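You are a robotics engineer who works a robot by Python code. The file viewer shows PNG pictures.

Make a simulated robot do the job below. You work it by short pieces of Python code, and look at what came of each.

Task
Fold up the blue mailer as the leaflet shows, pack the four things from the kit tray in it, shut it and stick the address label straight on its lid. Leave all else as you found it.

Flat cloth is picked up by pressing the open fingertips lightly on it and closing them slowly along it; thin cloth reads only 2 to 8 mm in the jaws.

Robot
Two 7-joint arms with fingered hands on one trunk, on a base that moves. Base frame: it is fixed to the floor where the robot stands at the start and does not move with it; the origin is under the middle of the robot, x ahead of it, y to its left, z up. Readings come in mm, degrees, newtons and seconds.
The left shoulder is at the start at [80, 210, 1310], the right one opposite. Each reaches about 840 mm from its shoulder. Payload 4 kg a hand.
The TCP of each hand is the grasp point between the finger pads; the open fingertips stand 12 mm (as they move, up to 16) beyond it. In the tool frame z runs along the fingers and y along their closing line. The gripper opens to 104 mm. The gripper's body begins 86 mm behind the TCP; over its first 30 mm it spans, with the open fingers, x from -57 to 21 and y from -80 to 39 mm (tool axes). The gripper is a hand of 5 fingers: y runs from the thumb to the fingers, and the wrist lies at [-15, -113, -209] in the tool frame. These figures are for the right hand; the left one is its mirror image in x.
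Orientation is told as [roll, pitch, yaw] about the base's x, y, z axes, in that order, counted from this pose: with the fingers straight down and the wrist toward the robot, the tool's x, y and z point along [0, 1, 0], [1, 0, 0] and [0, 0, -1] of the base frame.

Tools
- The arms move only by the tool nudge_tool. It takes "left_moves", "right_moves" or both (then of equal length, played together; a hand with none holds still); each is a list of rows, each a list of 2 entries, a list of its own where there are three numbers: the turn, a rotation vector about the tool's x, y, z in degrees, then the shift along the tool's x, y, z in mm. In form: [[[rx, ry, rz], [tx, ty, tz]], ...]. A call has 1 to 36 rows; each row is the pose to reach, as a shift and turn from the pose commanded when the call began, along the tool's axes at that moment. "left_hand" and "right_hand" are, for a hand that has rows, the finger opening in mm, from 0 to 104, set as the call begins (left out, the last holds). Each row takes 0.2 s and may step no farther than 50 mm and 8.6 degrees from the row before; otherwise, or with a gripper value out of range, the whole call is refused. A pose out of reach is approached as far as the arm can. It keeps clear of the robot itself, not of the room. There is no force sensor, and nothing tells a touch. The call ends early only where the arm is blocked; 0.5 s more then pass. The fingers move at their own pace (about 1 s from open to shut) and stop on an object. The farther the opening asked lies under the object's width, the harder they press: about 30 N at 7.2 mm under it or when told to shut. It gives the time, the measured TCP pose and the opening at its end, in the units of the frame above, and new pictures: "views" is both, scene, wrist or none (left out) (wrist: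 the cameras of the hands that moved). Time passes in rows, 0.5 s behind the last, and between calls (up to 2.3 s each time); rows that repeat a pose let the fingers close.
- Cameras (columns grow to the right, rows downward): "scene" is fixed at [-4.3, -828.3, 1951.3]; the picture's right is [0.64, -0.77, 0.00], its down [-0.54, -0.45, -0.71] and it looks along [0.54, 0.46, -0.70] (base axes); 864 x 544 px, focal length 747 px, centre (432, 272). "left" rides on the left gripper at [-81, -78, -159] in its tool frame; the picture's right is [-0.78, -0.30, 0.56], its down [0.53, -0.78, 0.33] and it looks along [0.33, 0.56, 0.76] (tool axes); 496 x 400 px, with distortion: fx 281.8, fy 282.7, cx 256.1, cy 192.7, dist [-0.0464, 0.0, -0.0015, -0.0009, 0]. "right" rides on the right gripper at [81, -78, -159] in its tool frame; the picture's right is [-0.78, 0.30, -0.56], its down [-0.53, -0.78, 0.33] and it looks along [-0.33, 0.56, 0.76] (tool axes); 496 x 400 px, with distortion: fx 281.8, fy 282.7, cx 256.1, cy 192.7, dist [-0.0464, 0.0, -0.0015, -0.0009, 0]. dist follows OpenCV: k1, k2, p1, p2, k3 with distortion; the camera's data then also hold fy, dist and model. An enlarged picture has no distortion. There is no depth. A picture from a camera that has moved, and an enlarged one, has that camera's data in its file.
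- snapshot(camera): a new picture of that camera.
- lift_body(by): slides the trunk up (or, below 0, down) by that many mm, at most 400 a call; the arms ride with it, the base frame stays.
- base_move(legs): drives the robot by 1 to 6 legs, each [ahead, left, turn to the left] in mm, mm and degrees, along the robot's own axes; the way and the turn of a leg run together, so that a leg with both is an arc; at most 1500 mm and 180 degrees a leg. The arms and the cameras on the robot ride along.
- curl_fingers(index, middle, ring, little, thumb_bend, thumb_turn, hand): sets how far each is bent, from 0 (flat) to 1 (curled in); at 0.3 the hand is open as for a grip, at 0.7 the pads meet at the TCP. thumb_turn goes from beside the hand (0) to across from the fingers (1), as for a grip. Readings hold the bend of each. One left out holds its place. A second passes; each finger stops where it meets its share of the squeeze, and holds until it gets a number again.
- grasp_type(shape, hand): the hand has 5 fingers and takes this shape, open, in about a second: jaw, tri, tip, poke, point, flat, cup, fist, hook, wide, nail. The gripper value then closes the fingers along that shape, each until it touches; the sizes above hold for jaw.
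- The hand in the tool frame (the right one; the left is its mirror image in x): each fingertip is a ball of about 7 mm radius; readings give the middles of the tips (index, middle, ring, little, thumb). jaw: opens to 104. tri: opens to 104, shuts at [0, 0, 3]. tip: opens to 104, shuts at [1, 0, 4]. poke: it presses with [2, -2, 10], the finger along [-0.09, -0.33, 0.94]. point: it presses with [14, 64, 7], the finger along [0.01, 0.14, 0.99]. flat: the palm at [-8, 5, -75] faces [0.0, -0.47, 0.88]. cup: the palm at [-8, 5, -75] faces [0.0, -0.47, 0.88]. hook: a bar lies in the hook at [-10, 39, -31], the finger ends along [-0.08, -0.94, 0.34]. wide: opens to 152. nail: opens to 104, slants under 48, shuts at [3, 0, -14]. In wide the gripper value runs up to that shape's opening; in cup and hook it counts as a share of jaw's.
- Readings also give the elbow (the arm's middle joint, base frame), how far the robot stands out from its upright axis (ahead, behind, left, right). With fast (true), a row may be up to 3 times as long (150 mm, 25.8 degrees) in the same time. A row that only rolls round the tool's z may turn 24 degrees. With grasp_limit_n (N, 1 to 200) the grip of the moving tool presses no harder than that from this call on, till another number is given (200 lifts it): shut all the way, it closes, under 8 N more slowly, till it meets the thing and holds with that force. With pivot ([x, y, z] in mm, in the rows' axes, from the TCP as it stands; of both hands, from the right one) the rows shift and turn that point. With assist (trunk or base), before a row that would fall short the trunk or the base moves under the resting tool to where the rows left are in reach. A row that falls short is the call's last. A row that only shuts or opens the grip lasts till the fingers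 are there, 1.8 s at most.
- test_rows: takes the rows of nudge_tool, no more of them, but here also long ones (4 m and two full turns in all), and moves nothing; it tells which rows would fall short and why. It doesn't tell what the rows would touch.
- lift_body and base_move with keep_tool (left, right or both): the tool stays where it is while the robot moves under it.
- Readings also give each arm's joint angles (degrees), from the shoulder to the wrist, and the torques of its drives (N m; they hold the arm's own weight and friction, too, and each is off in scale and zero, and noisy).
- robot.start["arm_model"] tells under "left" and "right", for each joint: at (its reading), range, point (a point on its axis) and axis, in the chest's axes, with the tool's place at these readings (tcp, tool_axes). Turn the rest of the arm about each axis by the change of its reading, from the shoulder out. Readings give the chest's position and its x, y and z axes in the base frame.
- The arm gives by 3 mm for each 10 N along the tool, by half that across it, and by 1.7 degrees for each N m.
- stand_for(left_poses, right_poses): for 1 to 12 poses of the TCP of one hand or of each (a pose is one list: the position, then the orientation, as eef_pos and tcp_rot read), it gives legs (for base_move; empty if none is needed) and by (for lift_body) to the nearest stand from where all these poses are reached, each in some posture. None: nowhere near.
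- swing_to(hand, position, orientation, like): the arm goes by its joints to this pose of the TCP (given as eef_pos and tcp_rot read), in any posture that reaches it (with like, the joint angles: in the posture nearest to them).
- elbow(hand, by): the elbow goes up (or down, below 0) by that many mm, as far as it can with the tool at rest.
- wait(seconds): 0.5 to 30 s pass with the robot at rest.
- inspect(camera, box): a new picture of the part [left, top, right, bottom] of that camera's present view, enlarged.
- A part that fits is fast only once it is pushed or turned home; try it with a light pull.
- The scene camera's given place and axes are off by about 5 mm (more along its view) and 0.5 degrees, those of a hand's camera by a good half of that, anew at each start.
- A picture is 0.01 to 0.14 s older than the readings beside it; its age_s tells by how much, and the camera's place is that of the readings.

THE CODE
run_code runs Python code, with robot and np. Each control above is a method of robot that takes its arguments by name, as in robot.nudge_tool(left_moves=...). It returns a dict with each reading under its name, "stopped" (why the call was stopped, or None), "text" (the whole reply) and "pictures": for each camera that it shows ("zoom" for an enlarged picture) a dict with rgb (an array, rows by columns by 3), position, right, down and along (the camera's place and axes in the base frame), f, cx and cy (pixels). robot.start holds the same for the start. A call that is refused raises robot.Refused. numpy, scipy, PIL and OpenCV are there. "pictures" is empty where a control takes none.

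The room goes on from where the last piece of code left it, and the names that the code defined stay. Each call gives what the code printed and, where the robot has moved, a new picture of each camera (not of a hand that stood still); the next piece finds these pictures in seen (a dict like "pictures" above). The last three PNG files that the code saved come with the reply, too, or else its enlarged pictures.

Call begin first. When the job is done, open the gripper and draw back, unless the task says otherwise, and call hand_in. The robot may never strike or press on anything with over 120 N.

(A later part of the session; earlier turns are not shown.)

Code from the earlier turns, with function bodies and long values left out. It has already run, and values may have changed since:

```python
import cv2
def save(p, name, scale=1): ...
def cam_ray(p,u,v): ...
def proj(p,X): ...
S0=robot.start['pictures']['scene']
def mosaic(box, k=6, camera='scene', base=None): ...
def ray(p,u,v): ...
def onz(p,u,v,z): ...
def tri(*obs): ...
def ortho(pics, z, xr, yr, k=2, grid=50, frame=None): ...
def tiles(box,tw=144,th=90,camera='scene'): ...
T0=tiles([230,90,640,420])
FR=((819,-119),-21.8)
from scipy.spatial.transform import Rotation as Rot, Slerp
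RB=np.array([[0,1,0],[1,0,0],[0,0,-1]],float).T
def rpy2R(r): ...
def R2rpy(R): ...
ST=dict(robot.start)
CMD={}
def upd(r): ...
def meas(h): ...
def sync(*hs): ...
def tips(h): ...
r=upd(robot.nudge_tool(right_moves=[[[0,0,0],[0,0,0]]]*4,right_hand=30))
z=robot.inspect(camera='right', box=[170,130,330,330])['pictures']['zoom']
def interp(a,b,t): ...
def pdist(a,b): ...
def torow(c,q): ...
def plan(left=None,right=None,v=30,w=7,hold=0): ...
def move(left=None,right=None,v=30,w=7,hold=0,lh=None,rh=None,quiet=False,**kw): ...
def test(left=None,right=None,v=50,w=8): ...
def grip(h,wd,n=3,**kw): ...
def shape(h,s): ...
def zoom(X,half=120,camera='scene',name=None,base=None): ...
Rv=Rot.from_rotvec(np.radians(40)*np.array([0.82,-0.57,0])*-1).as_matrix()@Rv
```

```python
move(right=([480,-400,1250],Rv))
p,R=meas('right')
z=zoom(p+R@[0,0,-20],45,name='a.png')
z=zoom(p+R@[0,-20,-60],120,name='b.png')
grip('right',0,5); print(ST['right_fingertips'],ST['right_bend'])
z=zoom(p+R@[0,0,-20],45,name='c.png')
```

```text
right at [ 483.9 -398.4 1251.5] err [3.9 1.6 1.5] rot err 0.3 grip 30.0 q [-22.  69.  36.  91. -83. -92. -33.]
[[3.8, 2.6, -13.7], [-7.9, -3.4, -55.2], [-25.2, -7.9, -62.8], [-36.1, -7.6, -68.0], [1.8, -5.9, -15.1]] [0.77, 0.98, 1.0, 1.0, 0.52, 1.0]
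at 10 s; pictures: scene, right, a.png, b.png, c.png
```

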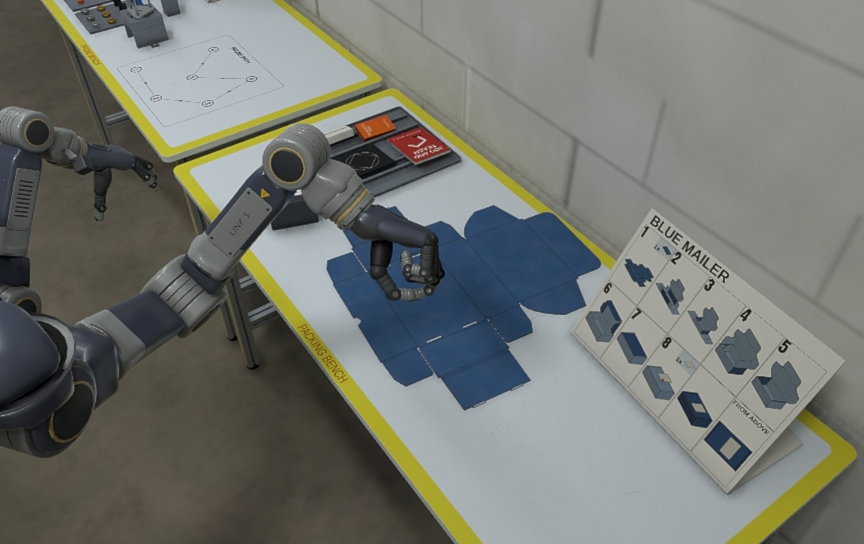

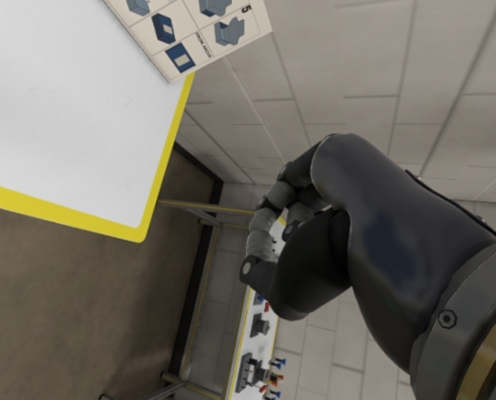

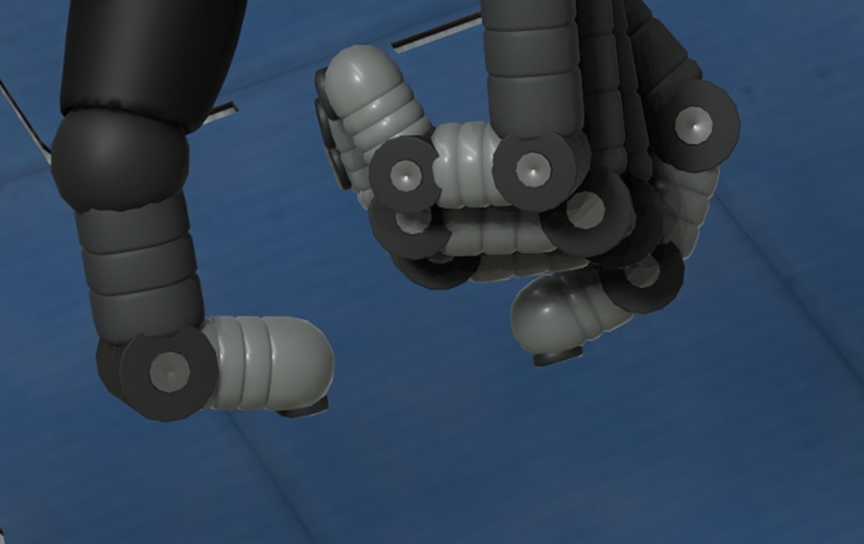

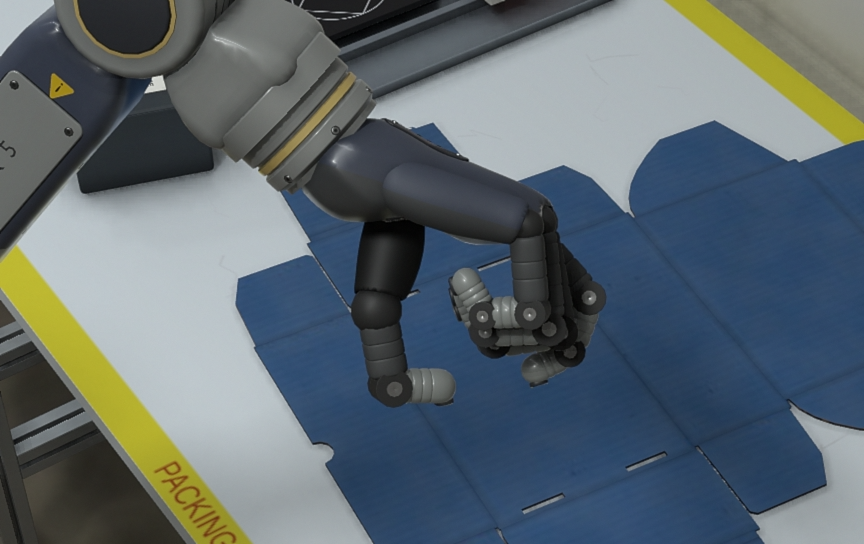

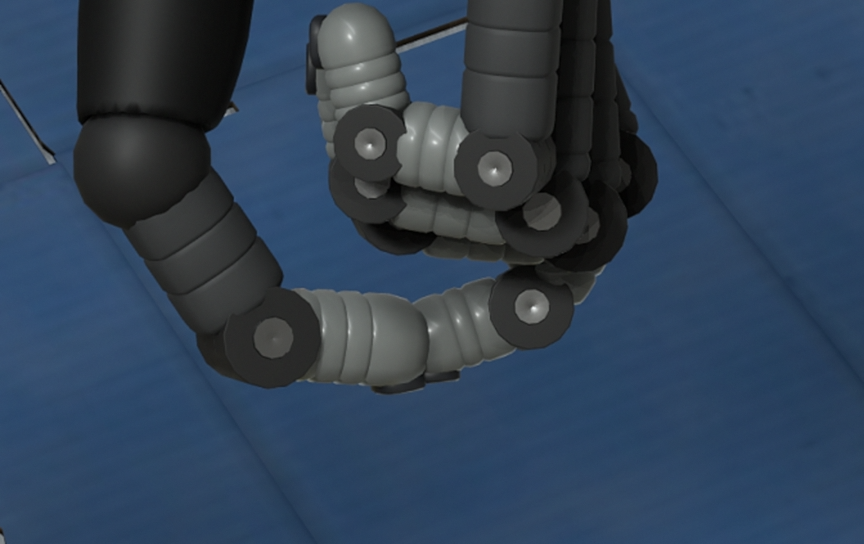

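```python
def side_view(h='right'):
    p,R=meas(h);z=zoom(p+R@[0,0,-50],120)
    k=2.0;ys=np.arange(-140,130,1/k);zs=np.arange(-170,40,1/k)
    Y,Z=np.meshgrid(ys,zs);P=p+np.stack([0*Y,Y,Z],-1).reshape(-1,3)@R.T
    q=proj(z,P).reshape(len(zs),len(ys),2).astype(np.float32)
    o=cv2.remap(z['rgb'],q[...,0],q[...,1],cv2.INTER_CUBIC)
    for y in range(-100,130,50): cv2.line(o,(int((y+140)*k),0),(int((y+140)*k),o.shape[0]),(255,90,90),1);cv2.putText(o,str(y),(int((y+140)*k)+2,12),0,.45,(255,255,0),1)
    for zz in range(-150,40,50): cv2.line(o,(0,int((zz+170)*k)),(o.shape[1],int((zz+170)*k)),(255,90,90),1);cv2.putText(o,str(zz),(2,int((zz+170)*k)-2),0,.45,(255,255,0),1)
    for t in ST[h+'_fingertips']: cv2.circle(o,(int((t[1]+140)*k),int((t[2]+170)*k)),3,(0,255,0),-1)
    return o
ims=[];HS={}
for s,wd in [('poke',None),('point',None),('jaw',104),('jaw',40),('jaw',0),('tip',0),('tri',0),('flat',None),('wide',152)]:
    if ST['right_shape']!=s: shape('right',s)
    if wd is not None: grip('right',wd,6)
    else: upd(robot.wait(seconds=0.5))
    o=side_view();cv2.putText(o,f'{s} {wd}',(200,410),0,.7,(255,255,255),2);ims.append(o)
    HS[(s,wd)]=np.array(ST['right_fingertips'])
    print(s,wd,ST['right_fingertips'],ST['right_bend'])
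save(np.vstack([np.hstack(ims[i:i+3]) for i in(0,3,6)]),'a.png')
```

```text
poke None [[1.8, 1.0, 2.6], [-8.2, -4.1, -46.3], [-25.1, -6.6, -54.8], [-36.3, -9.1, -61.4], [5.6, -2.9, -40.5]] [0.71, 0.93, 0.95, 0.96, 1.0, 1.0]
point None [[12.8, 62.4, 0.2], [-9.4, -7.4, -57.5], [-24.8, -9.9, -62.3], [-36.9, -9.9, -66.0], [19.0, 30.6, -26.6]] [0.29, 1.0, 1.0, 1.0, 0.98, 0.86]
jaw 104 [[5.8, 58.1, 2.9], [-10.5, 58.5, 4.1], [-28.1, 58.9, -0.2], [-42.8, 57.0, -18.7], [-0.1, -59.6, 2.4]] [0.31, 0.3, 0.3, 0.3, 0.33, 0.97]
jaw 40 [[6.0, 26.7, 5.0], [-10.8, 28.2, 3.4], [-28.4, 27.5, -0.4], [-43.0, 30.0, -12.2], [0.0, -28.4, 3.7]] [0.55, 0.54, 0.54, 0.54, 0.55, 1.0]
jaw 0 [[7.5, 5.7, 5.6], [-7.6, 1.5, 2.6], [-28.4, 3.2, 0.3], [-43.0, 6.1, -12.4], [0.7, 0.7, 1.0]] [0.69, 0.71, 0.71, 0.71, 0.72, 1.0]
tip 0 [[3.4, -11.9, -2.4], [-9.0, -2.8, -55.0], [-24.2, -5.9, -62.4], [-35.9, -6.8, -68.1], [-6.3, 5.8, -1.1]] [0.75, 0.97, 1.0, 1.0, 0.74, 1.0]
tri 0 [[9.4, 2.6, 3.8], [-8.5, 0.5, 2.1], [-24.5, -5.7, -64.6], [-36.3, -6.8, -68.9], [0.0, -1.1, 0.4]] [0.71, 0.72, 1.0, 1.0, 0.75, 1.0]
flat None [[11.9, 96.0, -24.7], [-11.0, 105.4, -19.1], [-32.0, 94.4, -19.0], [-55.5, 75.6, -35.5], [39.6, 56.0, -46.1]] [0.0, 0.0, 0.02, 0.0, 0.7, 0.01]
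wide 152 [[5.9, 81.5, -15.4], [-10.3, 83.1, -12.8], [-27.4, 84.1, -16.0], [-45.9, 78.1, -37.5], [-0.1, -84.5, -15.4]] [0.14, 0.16, 0.13, 0.0, 0.0, 1.0]
at 40 s; pictures: scene, right, a.png
```

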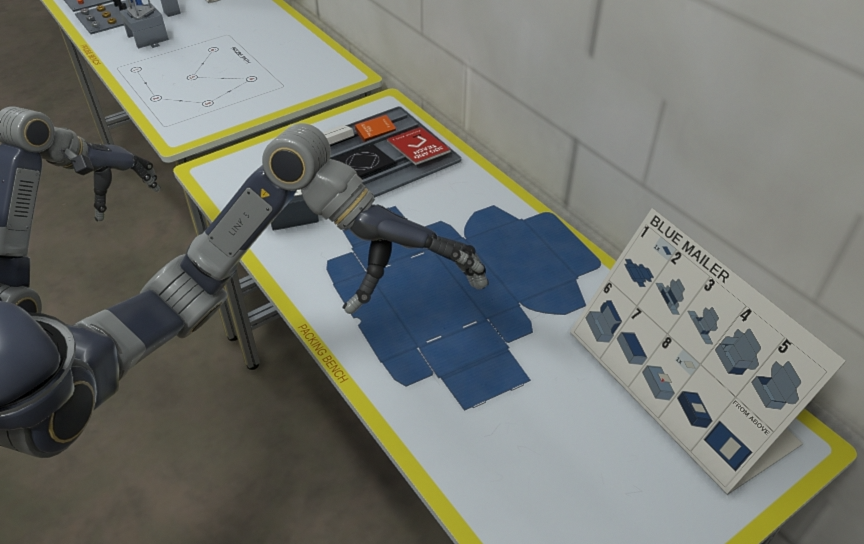

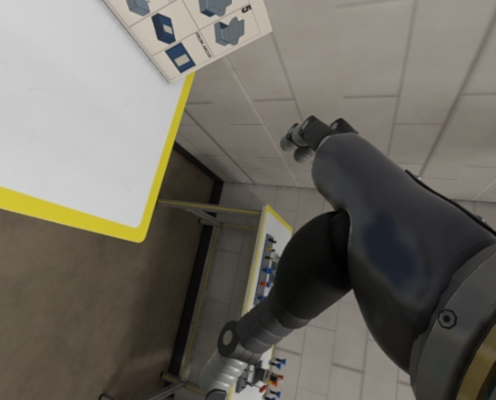

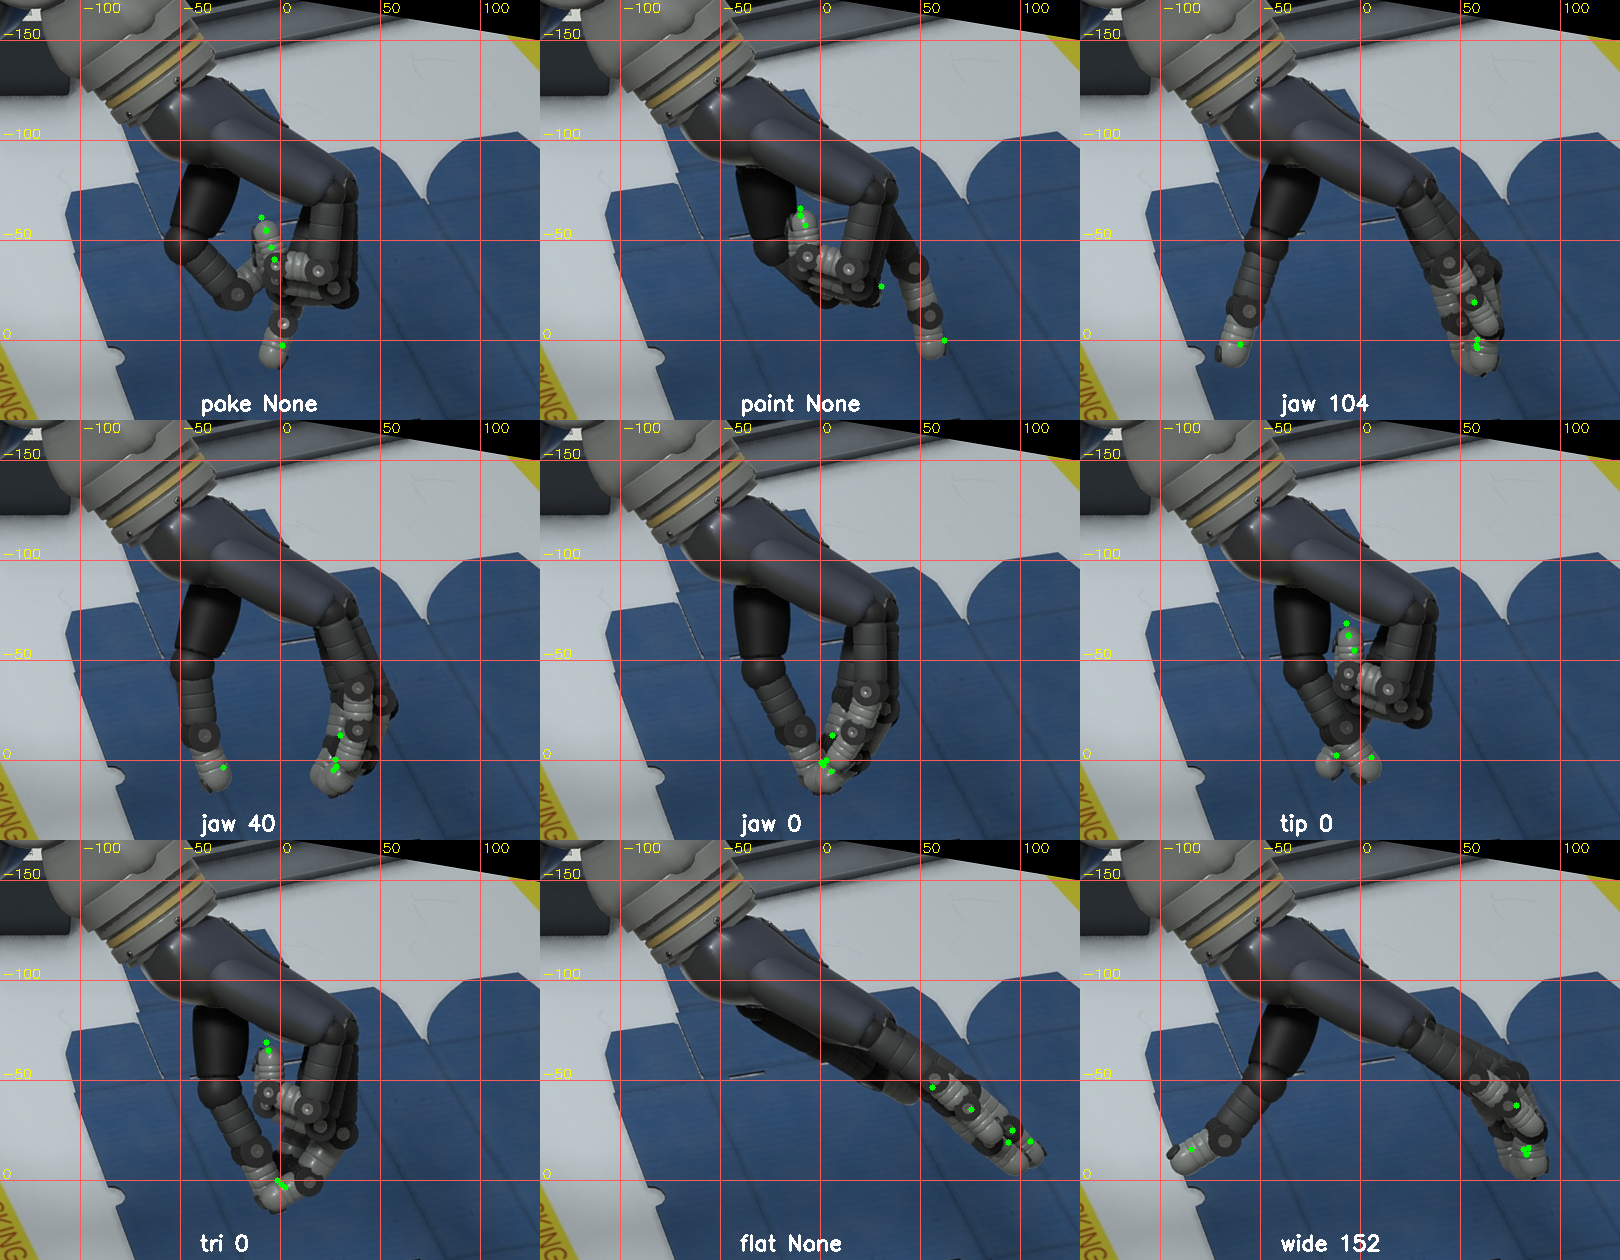

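```python
AM=robot.start['arm_model']
def fk(h,q,full=False):
    m=AM[h];R=np.eye(3);t=np.zeros(3);pts=[];ax=[]
    for i in range(7):
        p=np.array(m['point'][i]);a=np.array(m['axis'][i]);a=a/np.linalg.norm(a)
        pts.append(R@p+t);ax.append(R@a)
        th=np.radians(q[i]-m['at'][i]);K=np.array([[0,-a[2],a[1]],[a[2],0,-a[0]],[-a[1],a[0],0]])
        Ri=np.eye(3)+np.sin(th)*K+(1-np.cos(th))*K@K
        t=R@(p-Ri@p)+t;R=R@Ri
    P=R@np.array(m['tcp'])+t;Rt=R@np.array(m['tool_axes']).T
    return (P,Rt,np.array(pts),np.array(ax)) if full else (P,Rt)
def chest(): return np.array(ST['chest position']),np.array(ST['chest axes']).T
def ik(h,p,R,q0=None,ch=None,it=80):
    c,C=ch or chest();p=C.T@(np.array(p)-c);R=C.T@R
    lim=np.array(AM[h]['range']);q=np.array(q0 if q0 is not None else ST[h+'_joint angles'],float)
    for k in range(it):
        P,Rt,pts,ax=fk(h,q,True)
        e=np.r_[p-P,Rot.from_matrix(R@Rt.T).as_rotvec()*250]
        J=np.vstack([np.cross(ax,P-pts).T,ax.T*250])
        mid=lim.mean(1);half=(lim[:,1]-lim[:,0])/2;u=(q-mid)/half
        Wt=np.diag(np.clip(1-np.abs(u)**8,.02,1))
        Ji=Wt@J.T@np.linalg.inv(J@Wt@J.T+30*np.eye(6))
        dq=Ji@e+(np.eye(7)-Ji@J)@(-0.15*u**5)*(k<it-12)
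        s=np.abs(dq).max()
        if s>.3:dq*=.3/s
        q=np.clip(q+np.degrees(dq),lim[:,0]+1,lim[:,1]-1)
    return q,np.linalg.norm(e),np.min(np.minimum(q-lim[:,0],lim[:,1]-q)),c+pts@C.T
c,C=chest();P,Rt=fk('right',ST['right_joint angles']);print(c+C@P,meas('right')[0])
shape('right','jaw')
move(right=([420,-250,1100],rpy2R([0,0,0])))
move(right=([400,-250,1050],rpy2R([0,25,0])))
p=robot.snapshot(camera='right')['pictures']['right'];save(p,'a.png',2);PB=p
```

```text
[ 481.  -397.7 1250.6] [ 484.1 -398.3 1251.2]
right at [ 420.9 -251.6 1102.1] err [ 0.9 -1.6  2.1] rot err 0.2 grip 97.5 q [ -44.   60.   73.  127.  -37. -105.  -59.]
right at [ 398.8 -251.  1051.5] err [-1.2 -1.   1.5] rot err 0.1 grip 97.5 q [ -44.   69.   80.  111.  -62. -101.  -60.]
at 44 s; pictures: scene, right, a.png
```

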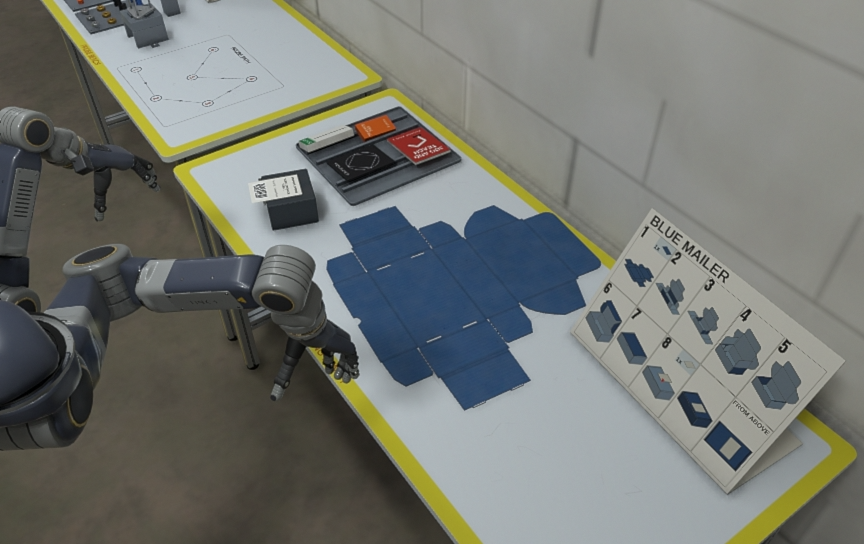

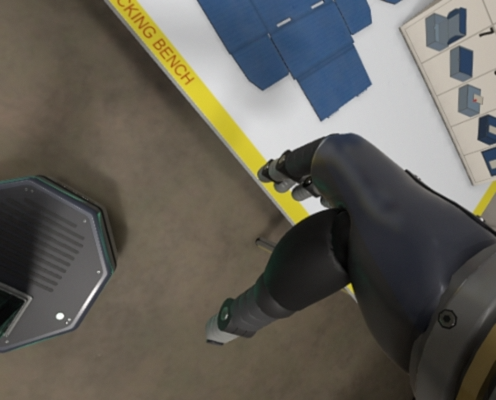

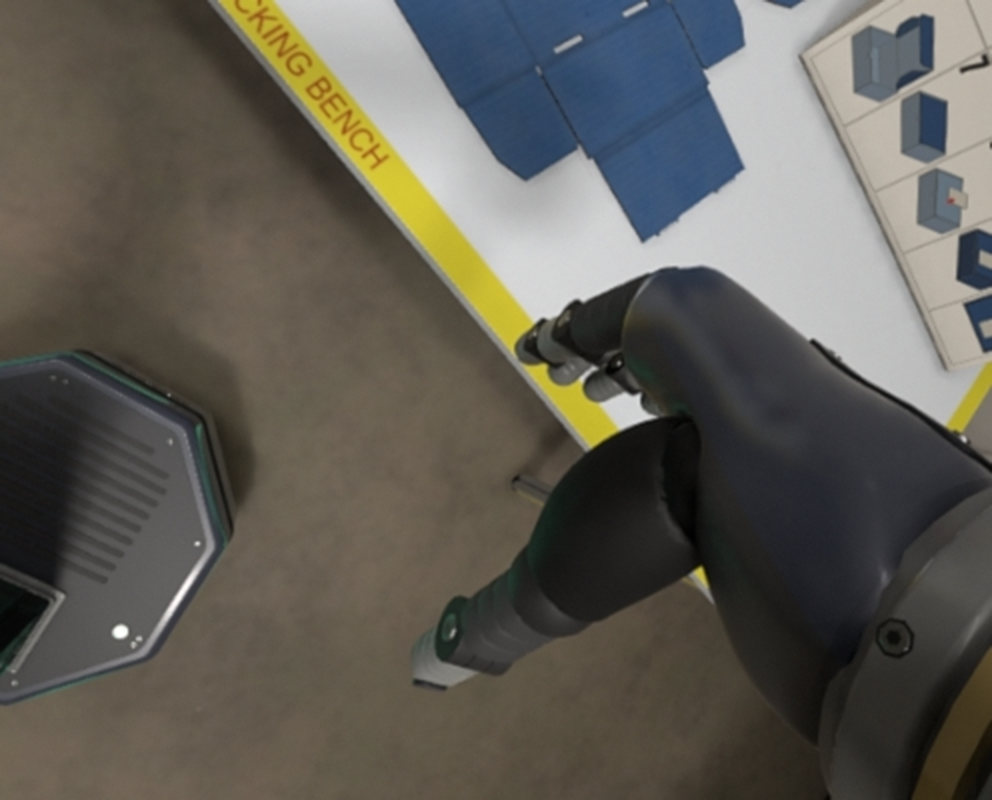

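```python
move(right=([420,-250,1100],rpy2R([0,0,0])))
r=upd(robot.base_move(legs=[[0,0,-20],[270,168,0]]));sync()
print(r['text'])
```

```text
right at [ 420.7 -249.3 1101.3] err [0.7 0.7 1.3] rot err 0.1 grip 97.5 q [-48.  72.  80. 127. -45. -97. -68.]
clock: 51.7
left_eef_pos: [860.0, 197.2, 1060.3]
left_tcp_rot: [-0.1, 0.1, -20.3]
left_grip_width: 103.8
left_shape: jaw
left_bend: [0.3, 0.3, 0.3, 0.3, 0.3, 0.97]
left_fingertips: [[-6.2, 58.0, 2.7], [10.8, 58.3, 3.7], [28.1, 59.9, 0.4], [43.3, 57.1, -18.8], [-0.5, -59.3, 0.9]]
left_joint angles: [25.7, 26.5, -3.9, 112.5, 15.0, -103.3, -13.5]
left_joint torques: [0.72, 8.7, -0.11, 4.17, 0.24, 0.86, 0.11]
left_elbow: [572.1, 253.5, 1031.5]
right_eef_pos: [617.4, -310.3, 1101.4]
right_tcp_rot: [-0.1, 0.2, -20.2]
right_grip_width: 97.5
right_shape: jaw
right_bend: [0.31, 0.3, 0.3, 0.32, 0.33, 0.97]
right_fingertips: [[5.5, 56.5, 3.3], [-10.9, 58.5, 3.4], [-26.8, 60.4, -0.2], [-42.9, 56.5, -17.1], [1.4, -59.6, 2.0]]
right_joint angles: [-48.0, 72.1, 80.2, 127.3, -45.0, -96.6, -68.2]
right_joint torques: [0.03, 9.13, -3.62, 1.13, 0.79, 0.3, -0.06]
right_elbow: [558.1, -1.8, 1213.8]
trunk travel left (down, up): [-684.0, 156.0]
robot x, y, heading: [311.1, 65.1, -20.3]
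stands out: [547.0, 270.0, 372.0, 313.0]
chest position: [314.1, 69.6, 1309.1]
chest axes: [[0.9387, -0.3447, -0.0026], [0.3447, 0.9387, -0.0008], [0.0027, -0.0001, 1.0]]
at 52 s; pictures: scene, right, left
```

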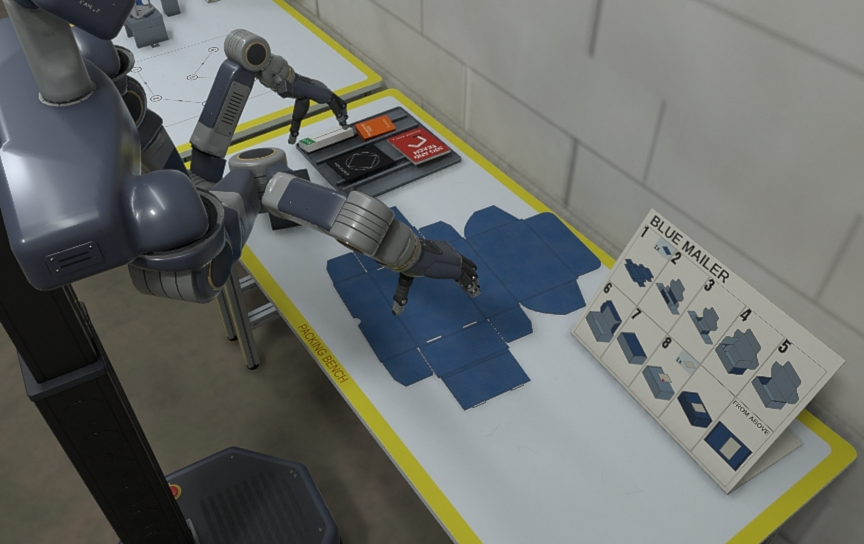

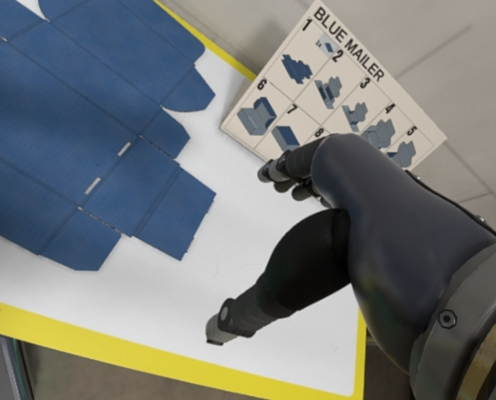

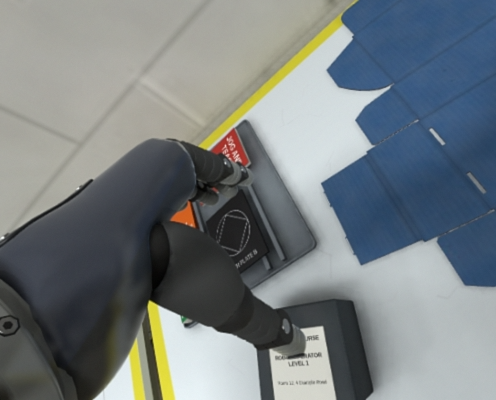

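```python
def Rz(a): return Rot.from_euler('z',a,degrees=True).as_matrix()
BX=dict(o=np.array([819.,-119,805]),a=-21.8)
def B(x,y,z): return BX['o']+Rz(BX['a'])@np.array([x,y,z],float)
def Bi(P): return (np.array(P)-BX['o'])@Rz(BX['a'])
def BR(r=0,p=0,y=0): return Rz(BX['a'])@rpy2R([r,p,y])
def BP(x,y,z,r=0,p=0,yw=0): return (B(x,y,z),BR(r,p,yw))
QN={'right':[-25,28,0,110,-11,-100,13],'left':[25,28,0,110,11,-100,-13]}
def swing(h,q,like=None):
    r=upd(robot.swing_to(hand=h,position=list(map(float,q[0])),orientation=R2rpy(q[1]).tolist(),like=list(map(float,like if like is not None else QN[h]))));sync(h)
    print(h,'swung to',Bi(meas(h)[0]),np.round(ST[h+'_joint angles']));return r
swing('right',BP(-60,-260,260))
CAL=[]
def snap(h):
    p=robot.snapshot(camera=h)['pictures'][h]
    if h!='scene': p['tool']=meas(h)
    p['cam']=h
    return p
for ql,qr in [(BP(-20,230,200),BP(-20,-230,200)),(BP(20,200,130,0,0,-30),BP(20,-200,130,0,0,30)),(BP(-60,200,120,0,-20,10),BP(-60,-200,120,0,-20,-10)),(BP(60,180,160,0,0,-60),BP(60,-180,160,0,0,60)),(BP(-30,150,70,0,0,0),BP(-30,-150,70,0,0,0))]:
    move(left=ql,right=qr,hold=2)
    CAL+=[snap('left'),snap('right')]
save(np.vstack([np.hstack([c['rgb'] for c in CAL[i:i+4]]) for i in (0,4)]),'a.png')
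```

```text
right swung to [ -60.  -259.8  260.1] [-39.  46.  66. 116. -24. -99. -42.]
left at [ 882.   102.8 1002.3] err [-3.8  0.8 -2.7] rot err 0.1 grip 103.8 q [ 15.  23. -10. 102.   7. -88.  -3.]
right at [ 715.5 -326.4 1006. ] err [ 0.5 -1.3  1. ] rot err 0.3 grip 97.5 q [-44.  41.  69. 105. -20. -84. -34.]
left at [909.   60.6 937. ] err [-2.8  1.3  2. ] rot err 0.1 grip 103.8 q [ 17.  28. -12.  81.  27. -78. -35.]
right at [ 763.8 -311.4  933.9] err [ 0.5  0.7 -1.1] rot err 0.5 grip 97.5 q [-32.  40.  65.  84.  -3. -83. -61.]
left at [838.3  88.3 925.6] err [ 0.7 -0.7  0.6] rot err 0.3 grip 103.8 q [ 11.  -9. -15. 108. -16. -44.  16.]
right at [ 688.9 -283.3  925.6] err [-0.1 -0.9  0.6] rot err 0.3 grip 97.5 q [-97.  37. 121. 109.  -5. -36. -31.]
left at [941.5  25.3 966. ] err [-0.1 -0.5  1. ] rot err 0.2 grip 103.8 q [ 15.  46. -12.  58.  42. -87. -62.]
right at [ 806.6 -307.2  965.6] err [-1.3  1.2  0.6] rot err 0.4 grip 97.5 q [-15.  51.  50.  63.   0. -96. -82.]
left at [845.8  30.5 877. ] err [-1.1 -0.9  2. ] rot err 0.2 grip 103.8 q [  3.  10. -13.  91.  -3. -64.   9.]
right at [ 735.3 -248.4  874.7] err [-0.1 -1.3 -0.3] rot err 0.3 grip 97.5 q [-68.  22.  77.  92. -15. -60. -10.]
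at 69 s; pictures: scene, right, left, a.png
```

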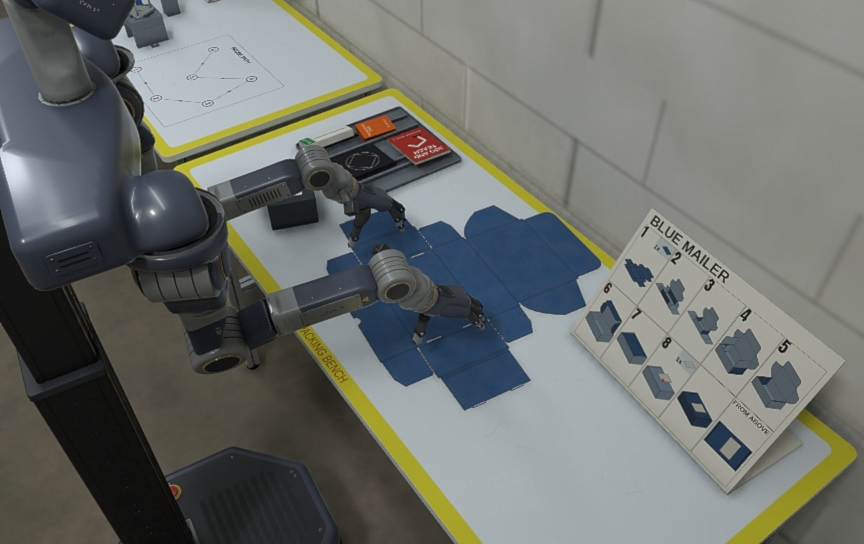

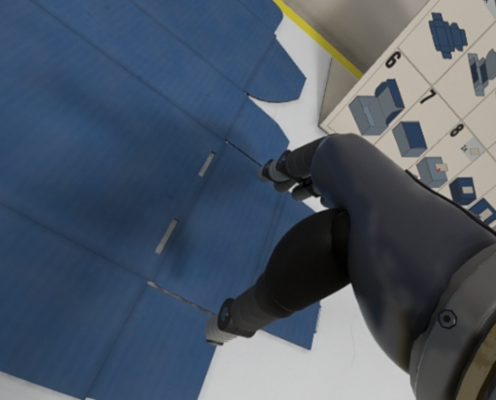

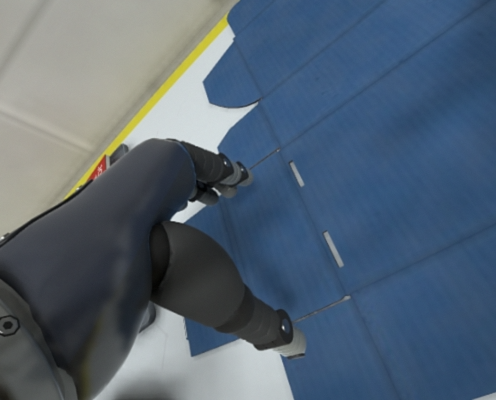

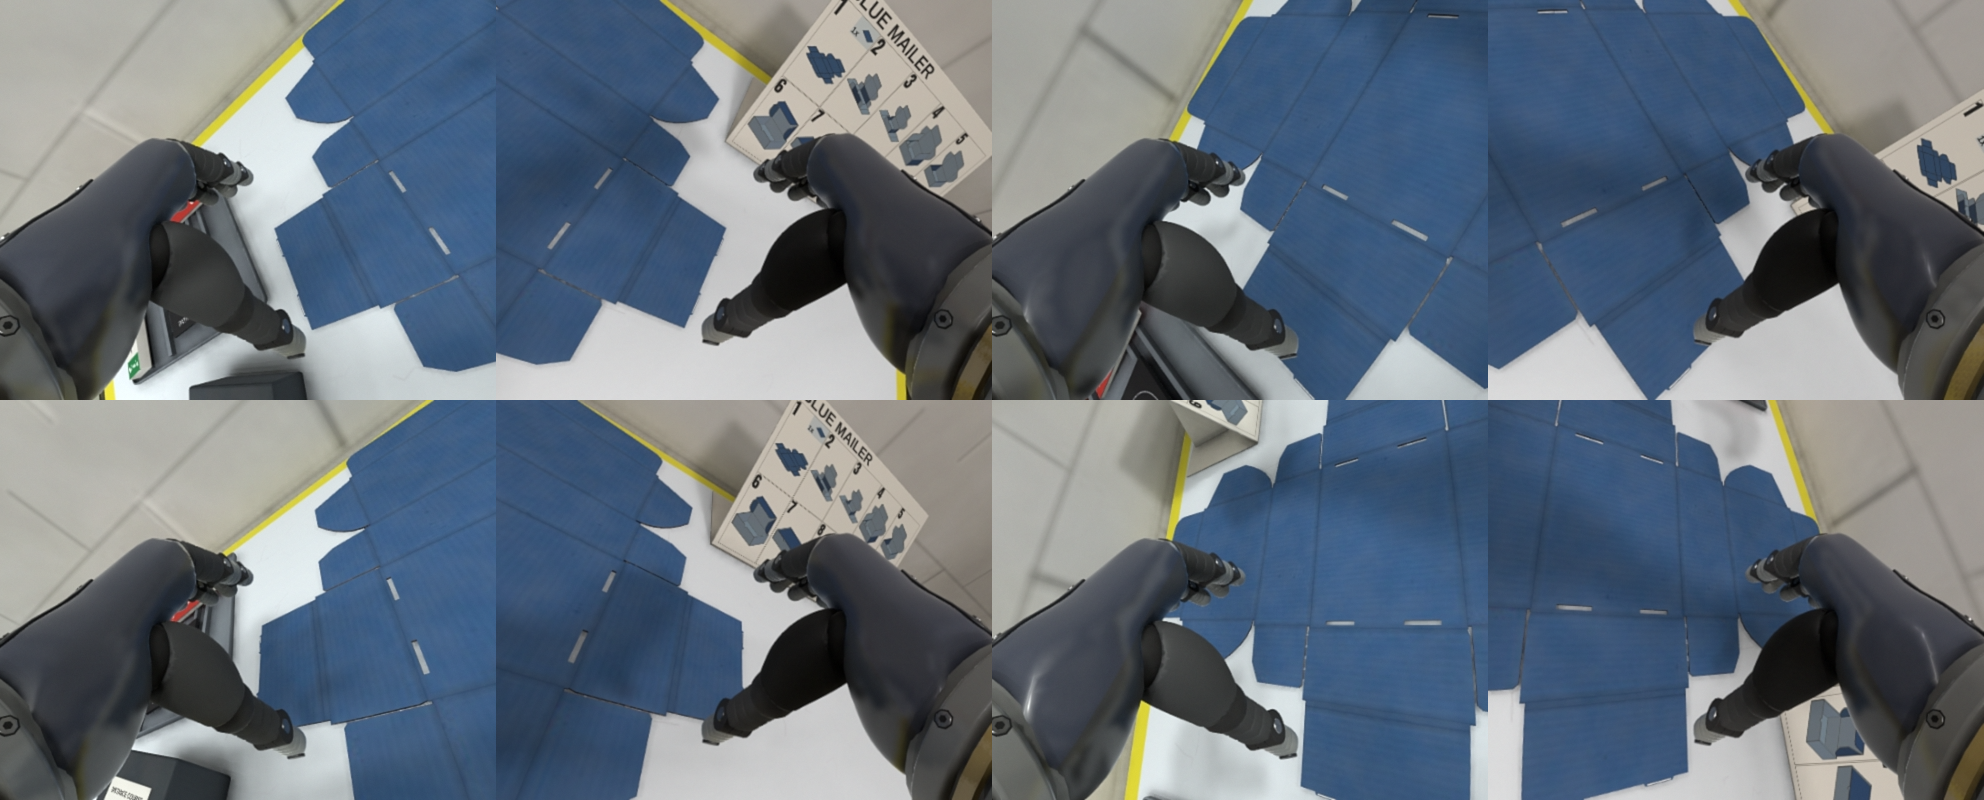

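```python
from scipy.optimize import least_squares
from scipy.ndimage import map_coordinates, gaussian_filter
def mir(P): return [(x,-y) for x,y in P]
HX,HY=78.5,122.
PAN={ # name:(parent, hinge point, hinge axis (positive = fold up), polygon)
 'floor':(None,None,None,[(-HX,-HY),(HX,-HY),(HX,HY),(-HX,HY)]),
 'front':('floor',(-HX,0),(0,1),[(-HX,120),(-160.5,120),(-160.5,11),(-150,0),(-160.5,-11),(-160.5,-120),(-HX,-120)]),
 'back':('floor',(HX,0),(0,-1),[(HX,120),(161.5,120),(161.5,-120),(HX,-120)]),
 'lid':('back',(161.5,0),(0,-1),[(161.5,112),(315,112),(315,-112),(161.5,-112)]),
 'tuck':('lid',(315,0),(0,-1),[(315,107),(369,107),(385,101),(391,85),(391,-85),(385,-101),(369,-107),(315,-107)])}
for s,n in((1,'L'),(-1,'R')):
    f=(lambda P:P) if s>0 else mir
    PAN['fe'+n]=('front',(0,120*s),(s,0),f([(-80.5,120),(-80.5,189),(-86,194),(-142,194),(-155,168),(-158.5,120)]))
    PAN['be'+n]=('back',(0,120*s),(s,0),f([(81.5,120),(82,189),(87,194),(144,194),(156,169),(159.5,120)]))
    PAN['lf'+n]=('lid',(0,112*s),(s,0),f([(163.5,112),(170,133),(182,149),(197,162),(229,185),(282.5,185),(308,112)]))
    PAN['so'+n]=('floor',(0,HY*s),(s,0),f([(-80,HY),(-80,206),(80,206),(80,HY)]))
    PAN['st'+n]=('so'+n,(0,206*s),(s,0),f([(-76,206),(-76,212.5),(76,212.5),(76,206)]))
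    PAN['si'+n]=('st'+n,(0,212.5*s),(s,0),f([(-75.5,212.5),(-73,293),(-56,293),(-54,296.5),(-29,296.5),(-27,293),(27,293),(29,296.5),(54,296.5),(56,293),(73,293),(75.5,212.5)]))
EDG=[((-160.5,110),(-160.5,20)),((-86,194),(-142,194)),((-142,194),(-155,168)),((-155,168),(-158.5,120)),((87,194),(144,194)),((144,194),(156,169)),((229,185),(282.5,185)),((282.5,185),(308,112)),((-75.5,215),(-73,293)),((75.5,215),(73,293)),((-25,293),(25,293)),((-73,293),(-58,293)),((73,293),(58,293)),((320,107),(360,107))]
EDG+=[tuple(mir(e)) for e in EDG]
COR={c:np.zeros(6) for c in('left','right','scene')}
def fix(p,cor=None,cam=None):
    c=(cor or COR)[cam or p['cam']];base=p if 'baseax' not in p else None
    A=np.stack([p['right'],p['down'],p['along']],1)
    F=p.get('F',A if p.get('cam',cam)!='scene' and 'tool' not in p else (p['tool'][1] if 'tool' in p else np.eye(3)))
    dR=F@Rot.from_rotvec(c[3:]/57.3).as_matrix()@F.T
    q=dict(p);q['position']=p['position']+F@c[:3];A=dR@A;q['right'],q['down'],q['along']=A.T;return q
for t in T0: t['cam']='scene'
S0['cam']='scene'
def blue(rgb):
    f=rgb.astype(float)+1;return (f[...,2]-f[...,0])/(f.sum(-1))
def measure_edges(p,par,rng):
    q=fix(p);g=gaussian_filter(p['rgb'][...,0].astype(float),.7);bl=blue(p['rgb']);H,W=g.shape;out=[]
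    for i,(a,b) in enumerate(EDG):
        a=np.array(a,float);b=np.array(b,float)
        for t in np.linspace(.2,.8,4):
            m=a+(b-a)*t;d=(b-a)/np.linalg.norm(b-a)
            X=flatw(par,np.array([m,m+d]))
            if (X[0]-q['position'])@q['along']<50: continue
            uv=proj(q,X);tt=uv[1]-uv[0];sc=np.linalg.norm(tt);n=np.array([-tt[1],tt[0]])/sc
            r=max(rng*sc,4);s=np.arange(-r,r,.25);pts=uv[0]+s[:,None]*n
            if pts.min()<3 or pts[:,0].max()>W-4 or pts[:,1].max()>H-4: continue
            v=map_coordinates(g,pts.T[::-1],order=1);bb=map_coordinates(bl,pts.T[::-1],order=1)
            if v[0]>v[-1]: v=v[::-1];bb=bb[::-1];pts=pts[::-1]
            if bb[0]<.2 or v[-1]<130 or abs(bb[-1])>.06: continue
            mid=(v[0]+v[-1])/2;k=np.argmax(v>mid)
            out.append((i,m,pts[k]-(pts[k]-pts[k-1])*((v[k]-mid)/(v[k]-v[k-1])),n,sc))
    return out
def flatw(par,P):
    P=np.asarray(P,float)*par[4];return np.array([par[0],par[1],par[2]])+np.c_[P,np.zeros(len(P))]@Rz(par[3]).T
par=np.array([819,-120,805,-21.8,1.]);PICS=CAL+T0
for it,rng in enumerate([9,5,3]):
    OBS=[measure_edges(p,par,rng) for p in PICS]
    def res(x):
        cor={'left':x[5:11],'right':x[11:17],'scene':x[17:23]};r=[]
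        for p,ob in zip(PICS,OBS):
            if not ob: continue
            uv=proj(fix(p,cor),flatw(x[:5],[o[1] for o in ob]))
            r+=[((uv[j]-o[2])@o[3])/o[4] for j,o in enumerate(ob)]
        return np.r_[r,x[5:8]/3,x[8:11]/.3,x[11:14]/3,x[14:17]/.3,x[17:20]/6,x[20:23]/.5]
    s=least_squares(res,np.r_[par,COR['left'],COR['right'],COR['scene']],loss='soft_l1',f_scale=1)
    par=s.x[:5];COR={'left':s.x[5:11],'right':s.x[11:17],'scene':s.x[17:23]}
    print(len(s.fun),np.median(abs(s.fun)),par.round(3).tolist(),{k:v.round(2).tolist() for k,v in COR.items()})
```

```text
329 0.3672638101272364 [830.951, -117.278, 796.335, -22.575, 1.018] {'left': [3.83, 2.48, 7.04, 0.11, -0.07, 0.04], 'right': [-3.27, -3.31, 1.82, 0.19, 0.25, 0.28], 'scene': [-8.88, 0.42, 6.14, -0.01, -0.14, -0.49]}
489 0.3750358575222391 [830.965, -117.942, 796.427, -22.419, 1.012] {'left': [2.07, 4.21, 7.89, 0.22, -0.11, -0.17], 'right': [-4.42, -2.32, 1.65, 0.37, 0.38, 0.11], 'scene': [-2.11, 1.77, 0.17, -0.02, -0.12, -0.34]}
498 0.37816059514779143 [830.916, -117.794, 796.305, -22.443, 1.011] {'left': [2.13, 4.25, 8.01, 0.24, -0.11, -0.15], 'right': [-4.24, -2.58, 1.98, 0.35, 0.37, 0.13], 'scene': [-2.04, 2.48, -0.27, -0.02, -0.12, -0.36]}
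at 69 s; pictures: none, as the robot has not moved
```

```python
shape('left','poke');shape('right','poke');upd(robot.wait(seconds=.5))
move(left=BP(0,90,25),right=BP(0,-90,25),hold=2)
log=[]
for zc in np.arange(16,-4,-1.5):
    move(left=BP(0,90,zc),right=BP(0,-90,zc),quiet=True)
    row=[805+zc]
    for h in('left','right'):
        row+=[meas(h)[0][2],tips(h)[0][2],ST[h+'_joint torques'][1],ST[h+'_joint torques'][3]]
    log.append(row);print(np.array(row),ST['left_fingertips'][0],ST['right_fingertips'][0])
    if len(log)>3 and (row[2]-row[0])-(log[1][2]-log[1][0])>3: break
```

```text
left at [850.8 -35.9 828. ] err [-1.6 -0.5 -2. ] rot err 0.3 grip 0.2 q [ -4.  17. -16.  74.  -9. -56.  23.]
right at [ 784.5 -202.5  832.8] err [-1.1  0.1  2.8] rot err 0.3 grip 0.0 q [-64.  29.  72.  76. -25. -49.  -3.]
[821.  821.4 818.8   8.7   6.1 822.4 819.6   8.6   5.9] [-3.4, 0.4, 2.6] [2.3, 1.2, 2.8]
[819.5 819.5 816.9   9.1   5.9 820.4 817.6   8.    5.6] [-3.4, 0.4, 2.6] [2.3, 1.2, 2.8]
[818.  819.2 816.6   8.9   6.  819.2 816.4   8.1   5.6] [-3.4, 0.4, 2.6] [2.3, 1.2, 2.8]
[816.5 818.  815.4   8.8   5.8 815.9 813.1   7.9   5.4] [-3.4, 0.4, 2.6] [2.3, 1.2, 2.8]
[815.  816.5 813.9   9.1   6.4 815.6 812.8   7.8   5.8] [-3.4, 0.4, 2.6] [2.3, 1.2, 2.8]
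[813.5 814.4 811.8   9.1   6.  814.6 811.8   7.8   5.5] [-3.4, 0.4, 2.6] [2.3, 1.2, 2.8]
[812.  814.8 812.2   9.4   5.5 814.4 811.5   8.5   5.2] [-3.4, 0.4, 2.6] [1.7, -0.3, 2.9]
[810.5 814.5 811.5   7.7   4.4 814.2 811.1   6.7   3.6] [-2.7, -1.0, 3.0] [1.6, 0.8, 3.1]
at 81 s; pictures: scene, right, left
```

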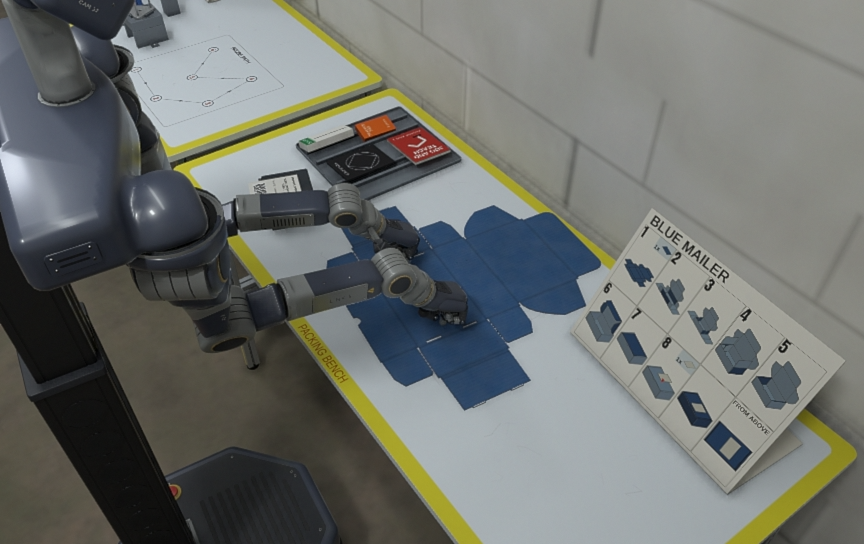

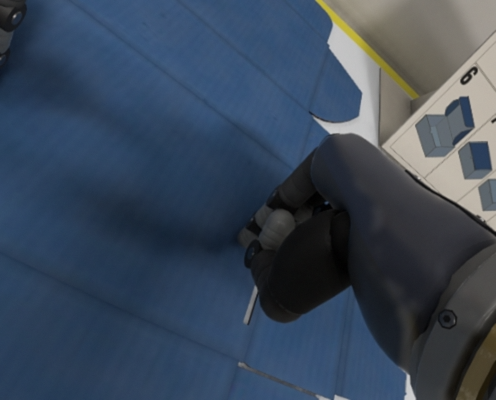

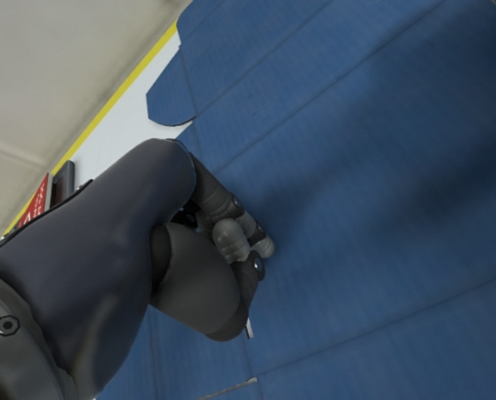

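```python
def refit(extra=None):
    global par,COR
    def res(x):
        cor={'left':x[5:11],'right':x[11:17],'scene':x[17:23]};r=[]
        for p,ob in zip(PICS,OBS):
            if not ob: continue
            uv=proj(fix(p,cor),flatw(x[:5],[o[1] for o in ob]))
            r+=[.5*((uv[j]-o[2])@o[3])/o[4] for j,o in enumerate(ob)]
        for p,X,uv in (extra or []):
            q=fix(p,cor);d=(X-q['position'])@q['along'];r+=list((proj(q,X)[0]-uv)*d/q['f']*2)
        return np.r_[r,(x[2]-804)*10,x[5:8]/3,x[8:11]/.3,x[11:14]/3,x[14:17]/.3,x[17:20]/6,x[20:23]/.5]
    s=least_squares(res,np.r_[par,COR['left'],COR['right'],COR['scene']],loss='soft_l1',f_scale=1)
    par=s.x[:5];COR={'left':s.x[5:11],'right':s.x[11:17],'scene':s.x[17:23]}
    print(len(s.fun),np.median(abs(s.fun)),par.round(3).tolist(),{k:v.round(2).tolist() for k,v in COR.items()})
refit()
move(left=BP(0,90,40),right=BP(0,-90,40))
shape('left','point');shape('right','point')
move(left=BP(-30,100,30,-30,-20,0),right=BP(-30,-100,30,30,-20,0),hold=3)
def zm(X,half=100,cam='scene'):
    z=zoom(X,half,cam);z['cam']=cam
    if cam!='scene': z['tool']=meas(cam)
    return z
def drawtips(z,o=None):
    q=fix(z);o=z['rgb'].copy() if o is None else o
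    for h in('left','right'):
        for t in tips(h):
            d=(t-q['position'])@q['along']
            if d>20:
                u,v=proj(q,t)[0]
                if abs(u)<3000 and abs(v)<3000: cv2.circle(o,(int(round(u)),int(round(v))),int(7*q['f']/d),(0,255,0),1)
    return o
ZS=[zm(tips('left')[0],40),zm(tips('right')[0],40)]
ZW=[zm(tips('left')[0],30,'left'),zm(tips('right')[0],30,'right')]
save(np.hstack([drawtips(z) for z in ZS]),'a.png');save(np.hstack([drawtips(z) for z in ZW]),'b.png')
TP={h:tips(h) for h in('left','right')}
print([proj(fix(z),TP[h][0]) for z,h in zip(ZS+ZW,['left','right']*2)])
```

```text
499 0.2309430592036634 [831.079, -118.067, 803.976, -22.416, 1.007] {'left': [1.64, 5.44, 1.43, 0.25, -0.13, -0.2], 'right': [-3.9, -1.4, -4.68, 0.37, 0.36, 0.13], 'scene': [1.8, 3.88, 1.49, 0.02, -0.14, -0.32]}
left at [851.4 -34.6 844.6] err [-1.   0.8 -0.4] rot err 0.3 grip 0.2 q [ -4.  17. -16.  78.  -8. -59.  22.]
right at [ 785.9 -200.4  845.2] err [0.3 2.2 0.2] rot err 0.3 grip 0.0 q [-65.  30.  73.  79. -26. -51.  -4.]
left at [827.2 -14.2 835. ] err [-1.1  0.8  0. ] rot err 0.2 grip 96.2 q [ 10.  -1.  -8.  78.  61. -32. -40.]
right at [ 753.2 -200.   835.5] err [-0.8  0.7  0.5] rot err 0.3 grip 0.0 q [-90. -18.  68.  80.  51. -12.  -4.]
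[array([[399.8, 328.9]]), array([[404.6, 320. ]]), array([[260.8, 209.7]]), array([[227.9, 184.7]])]
at 88 s; pictures: scene, right, left, a.png, b.png
```

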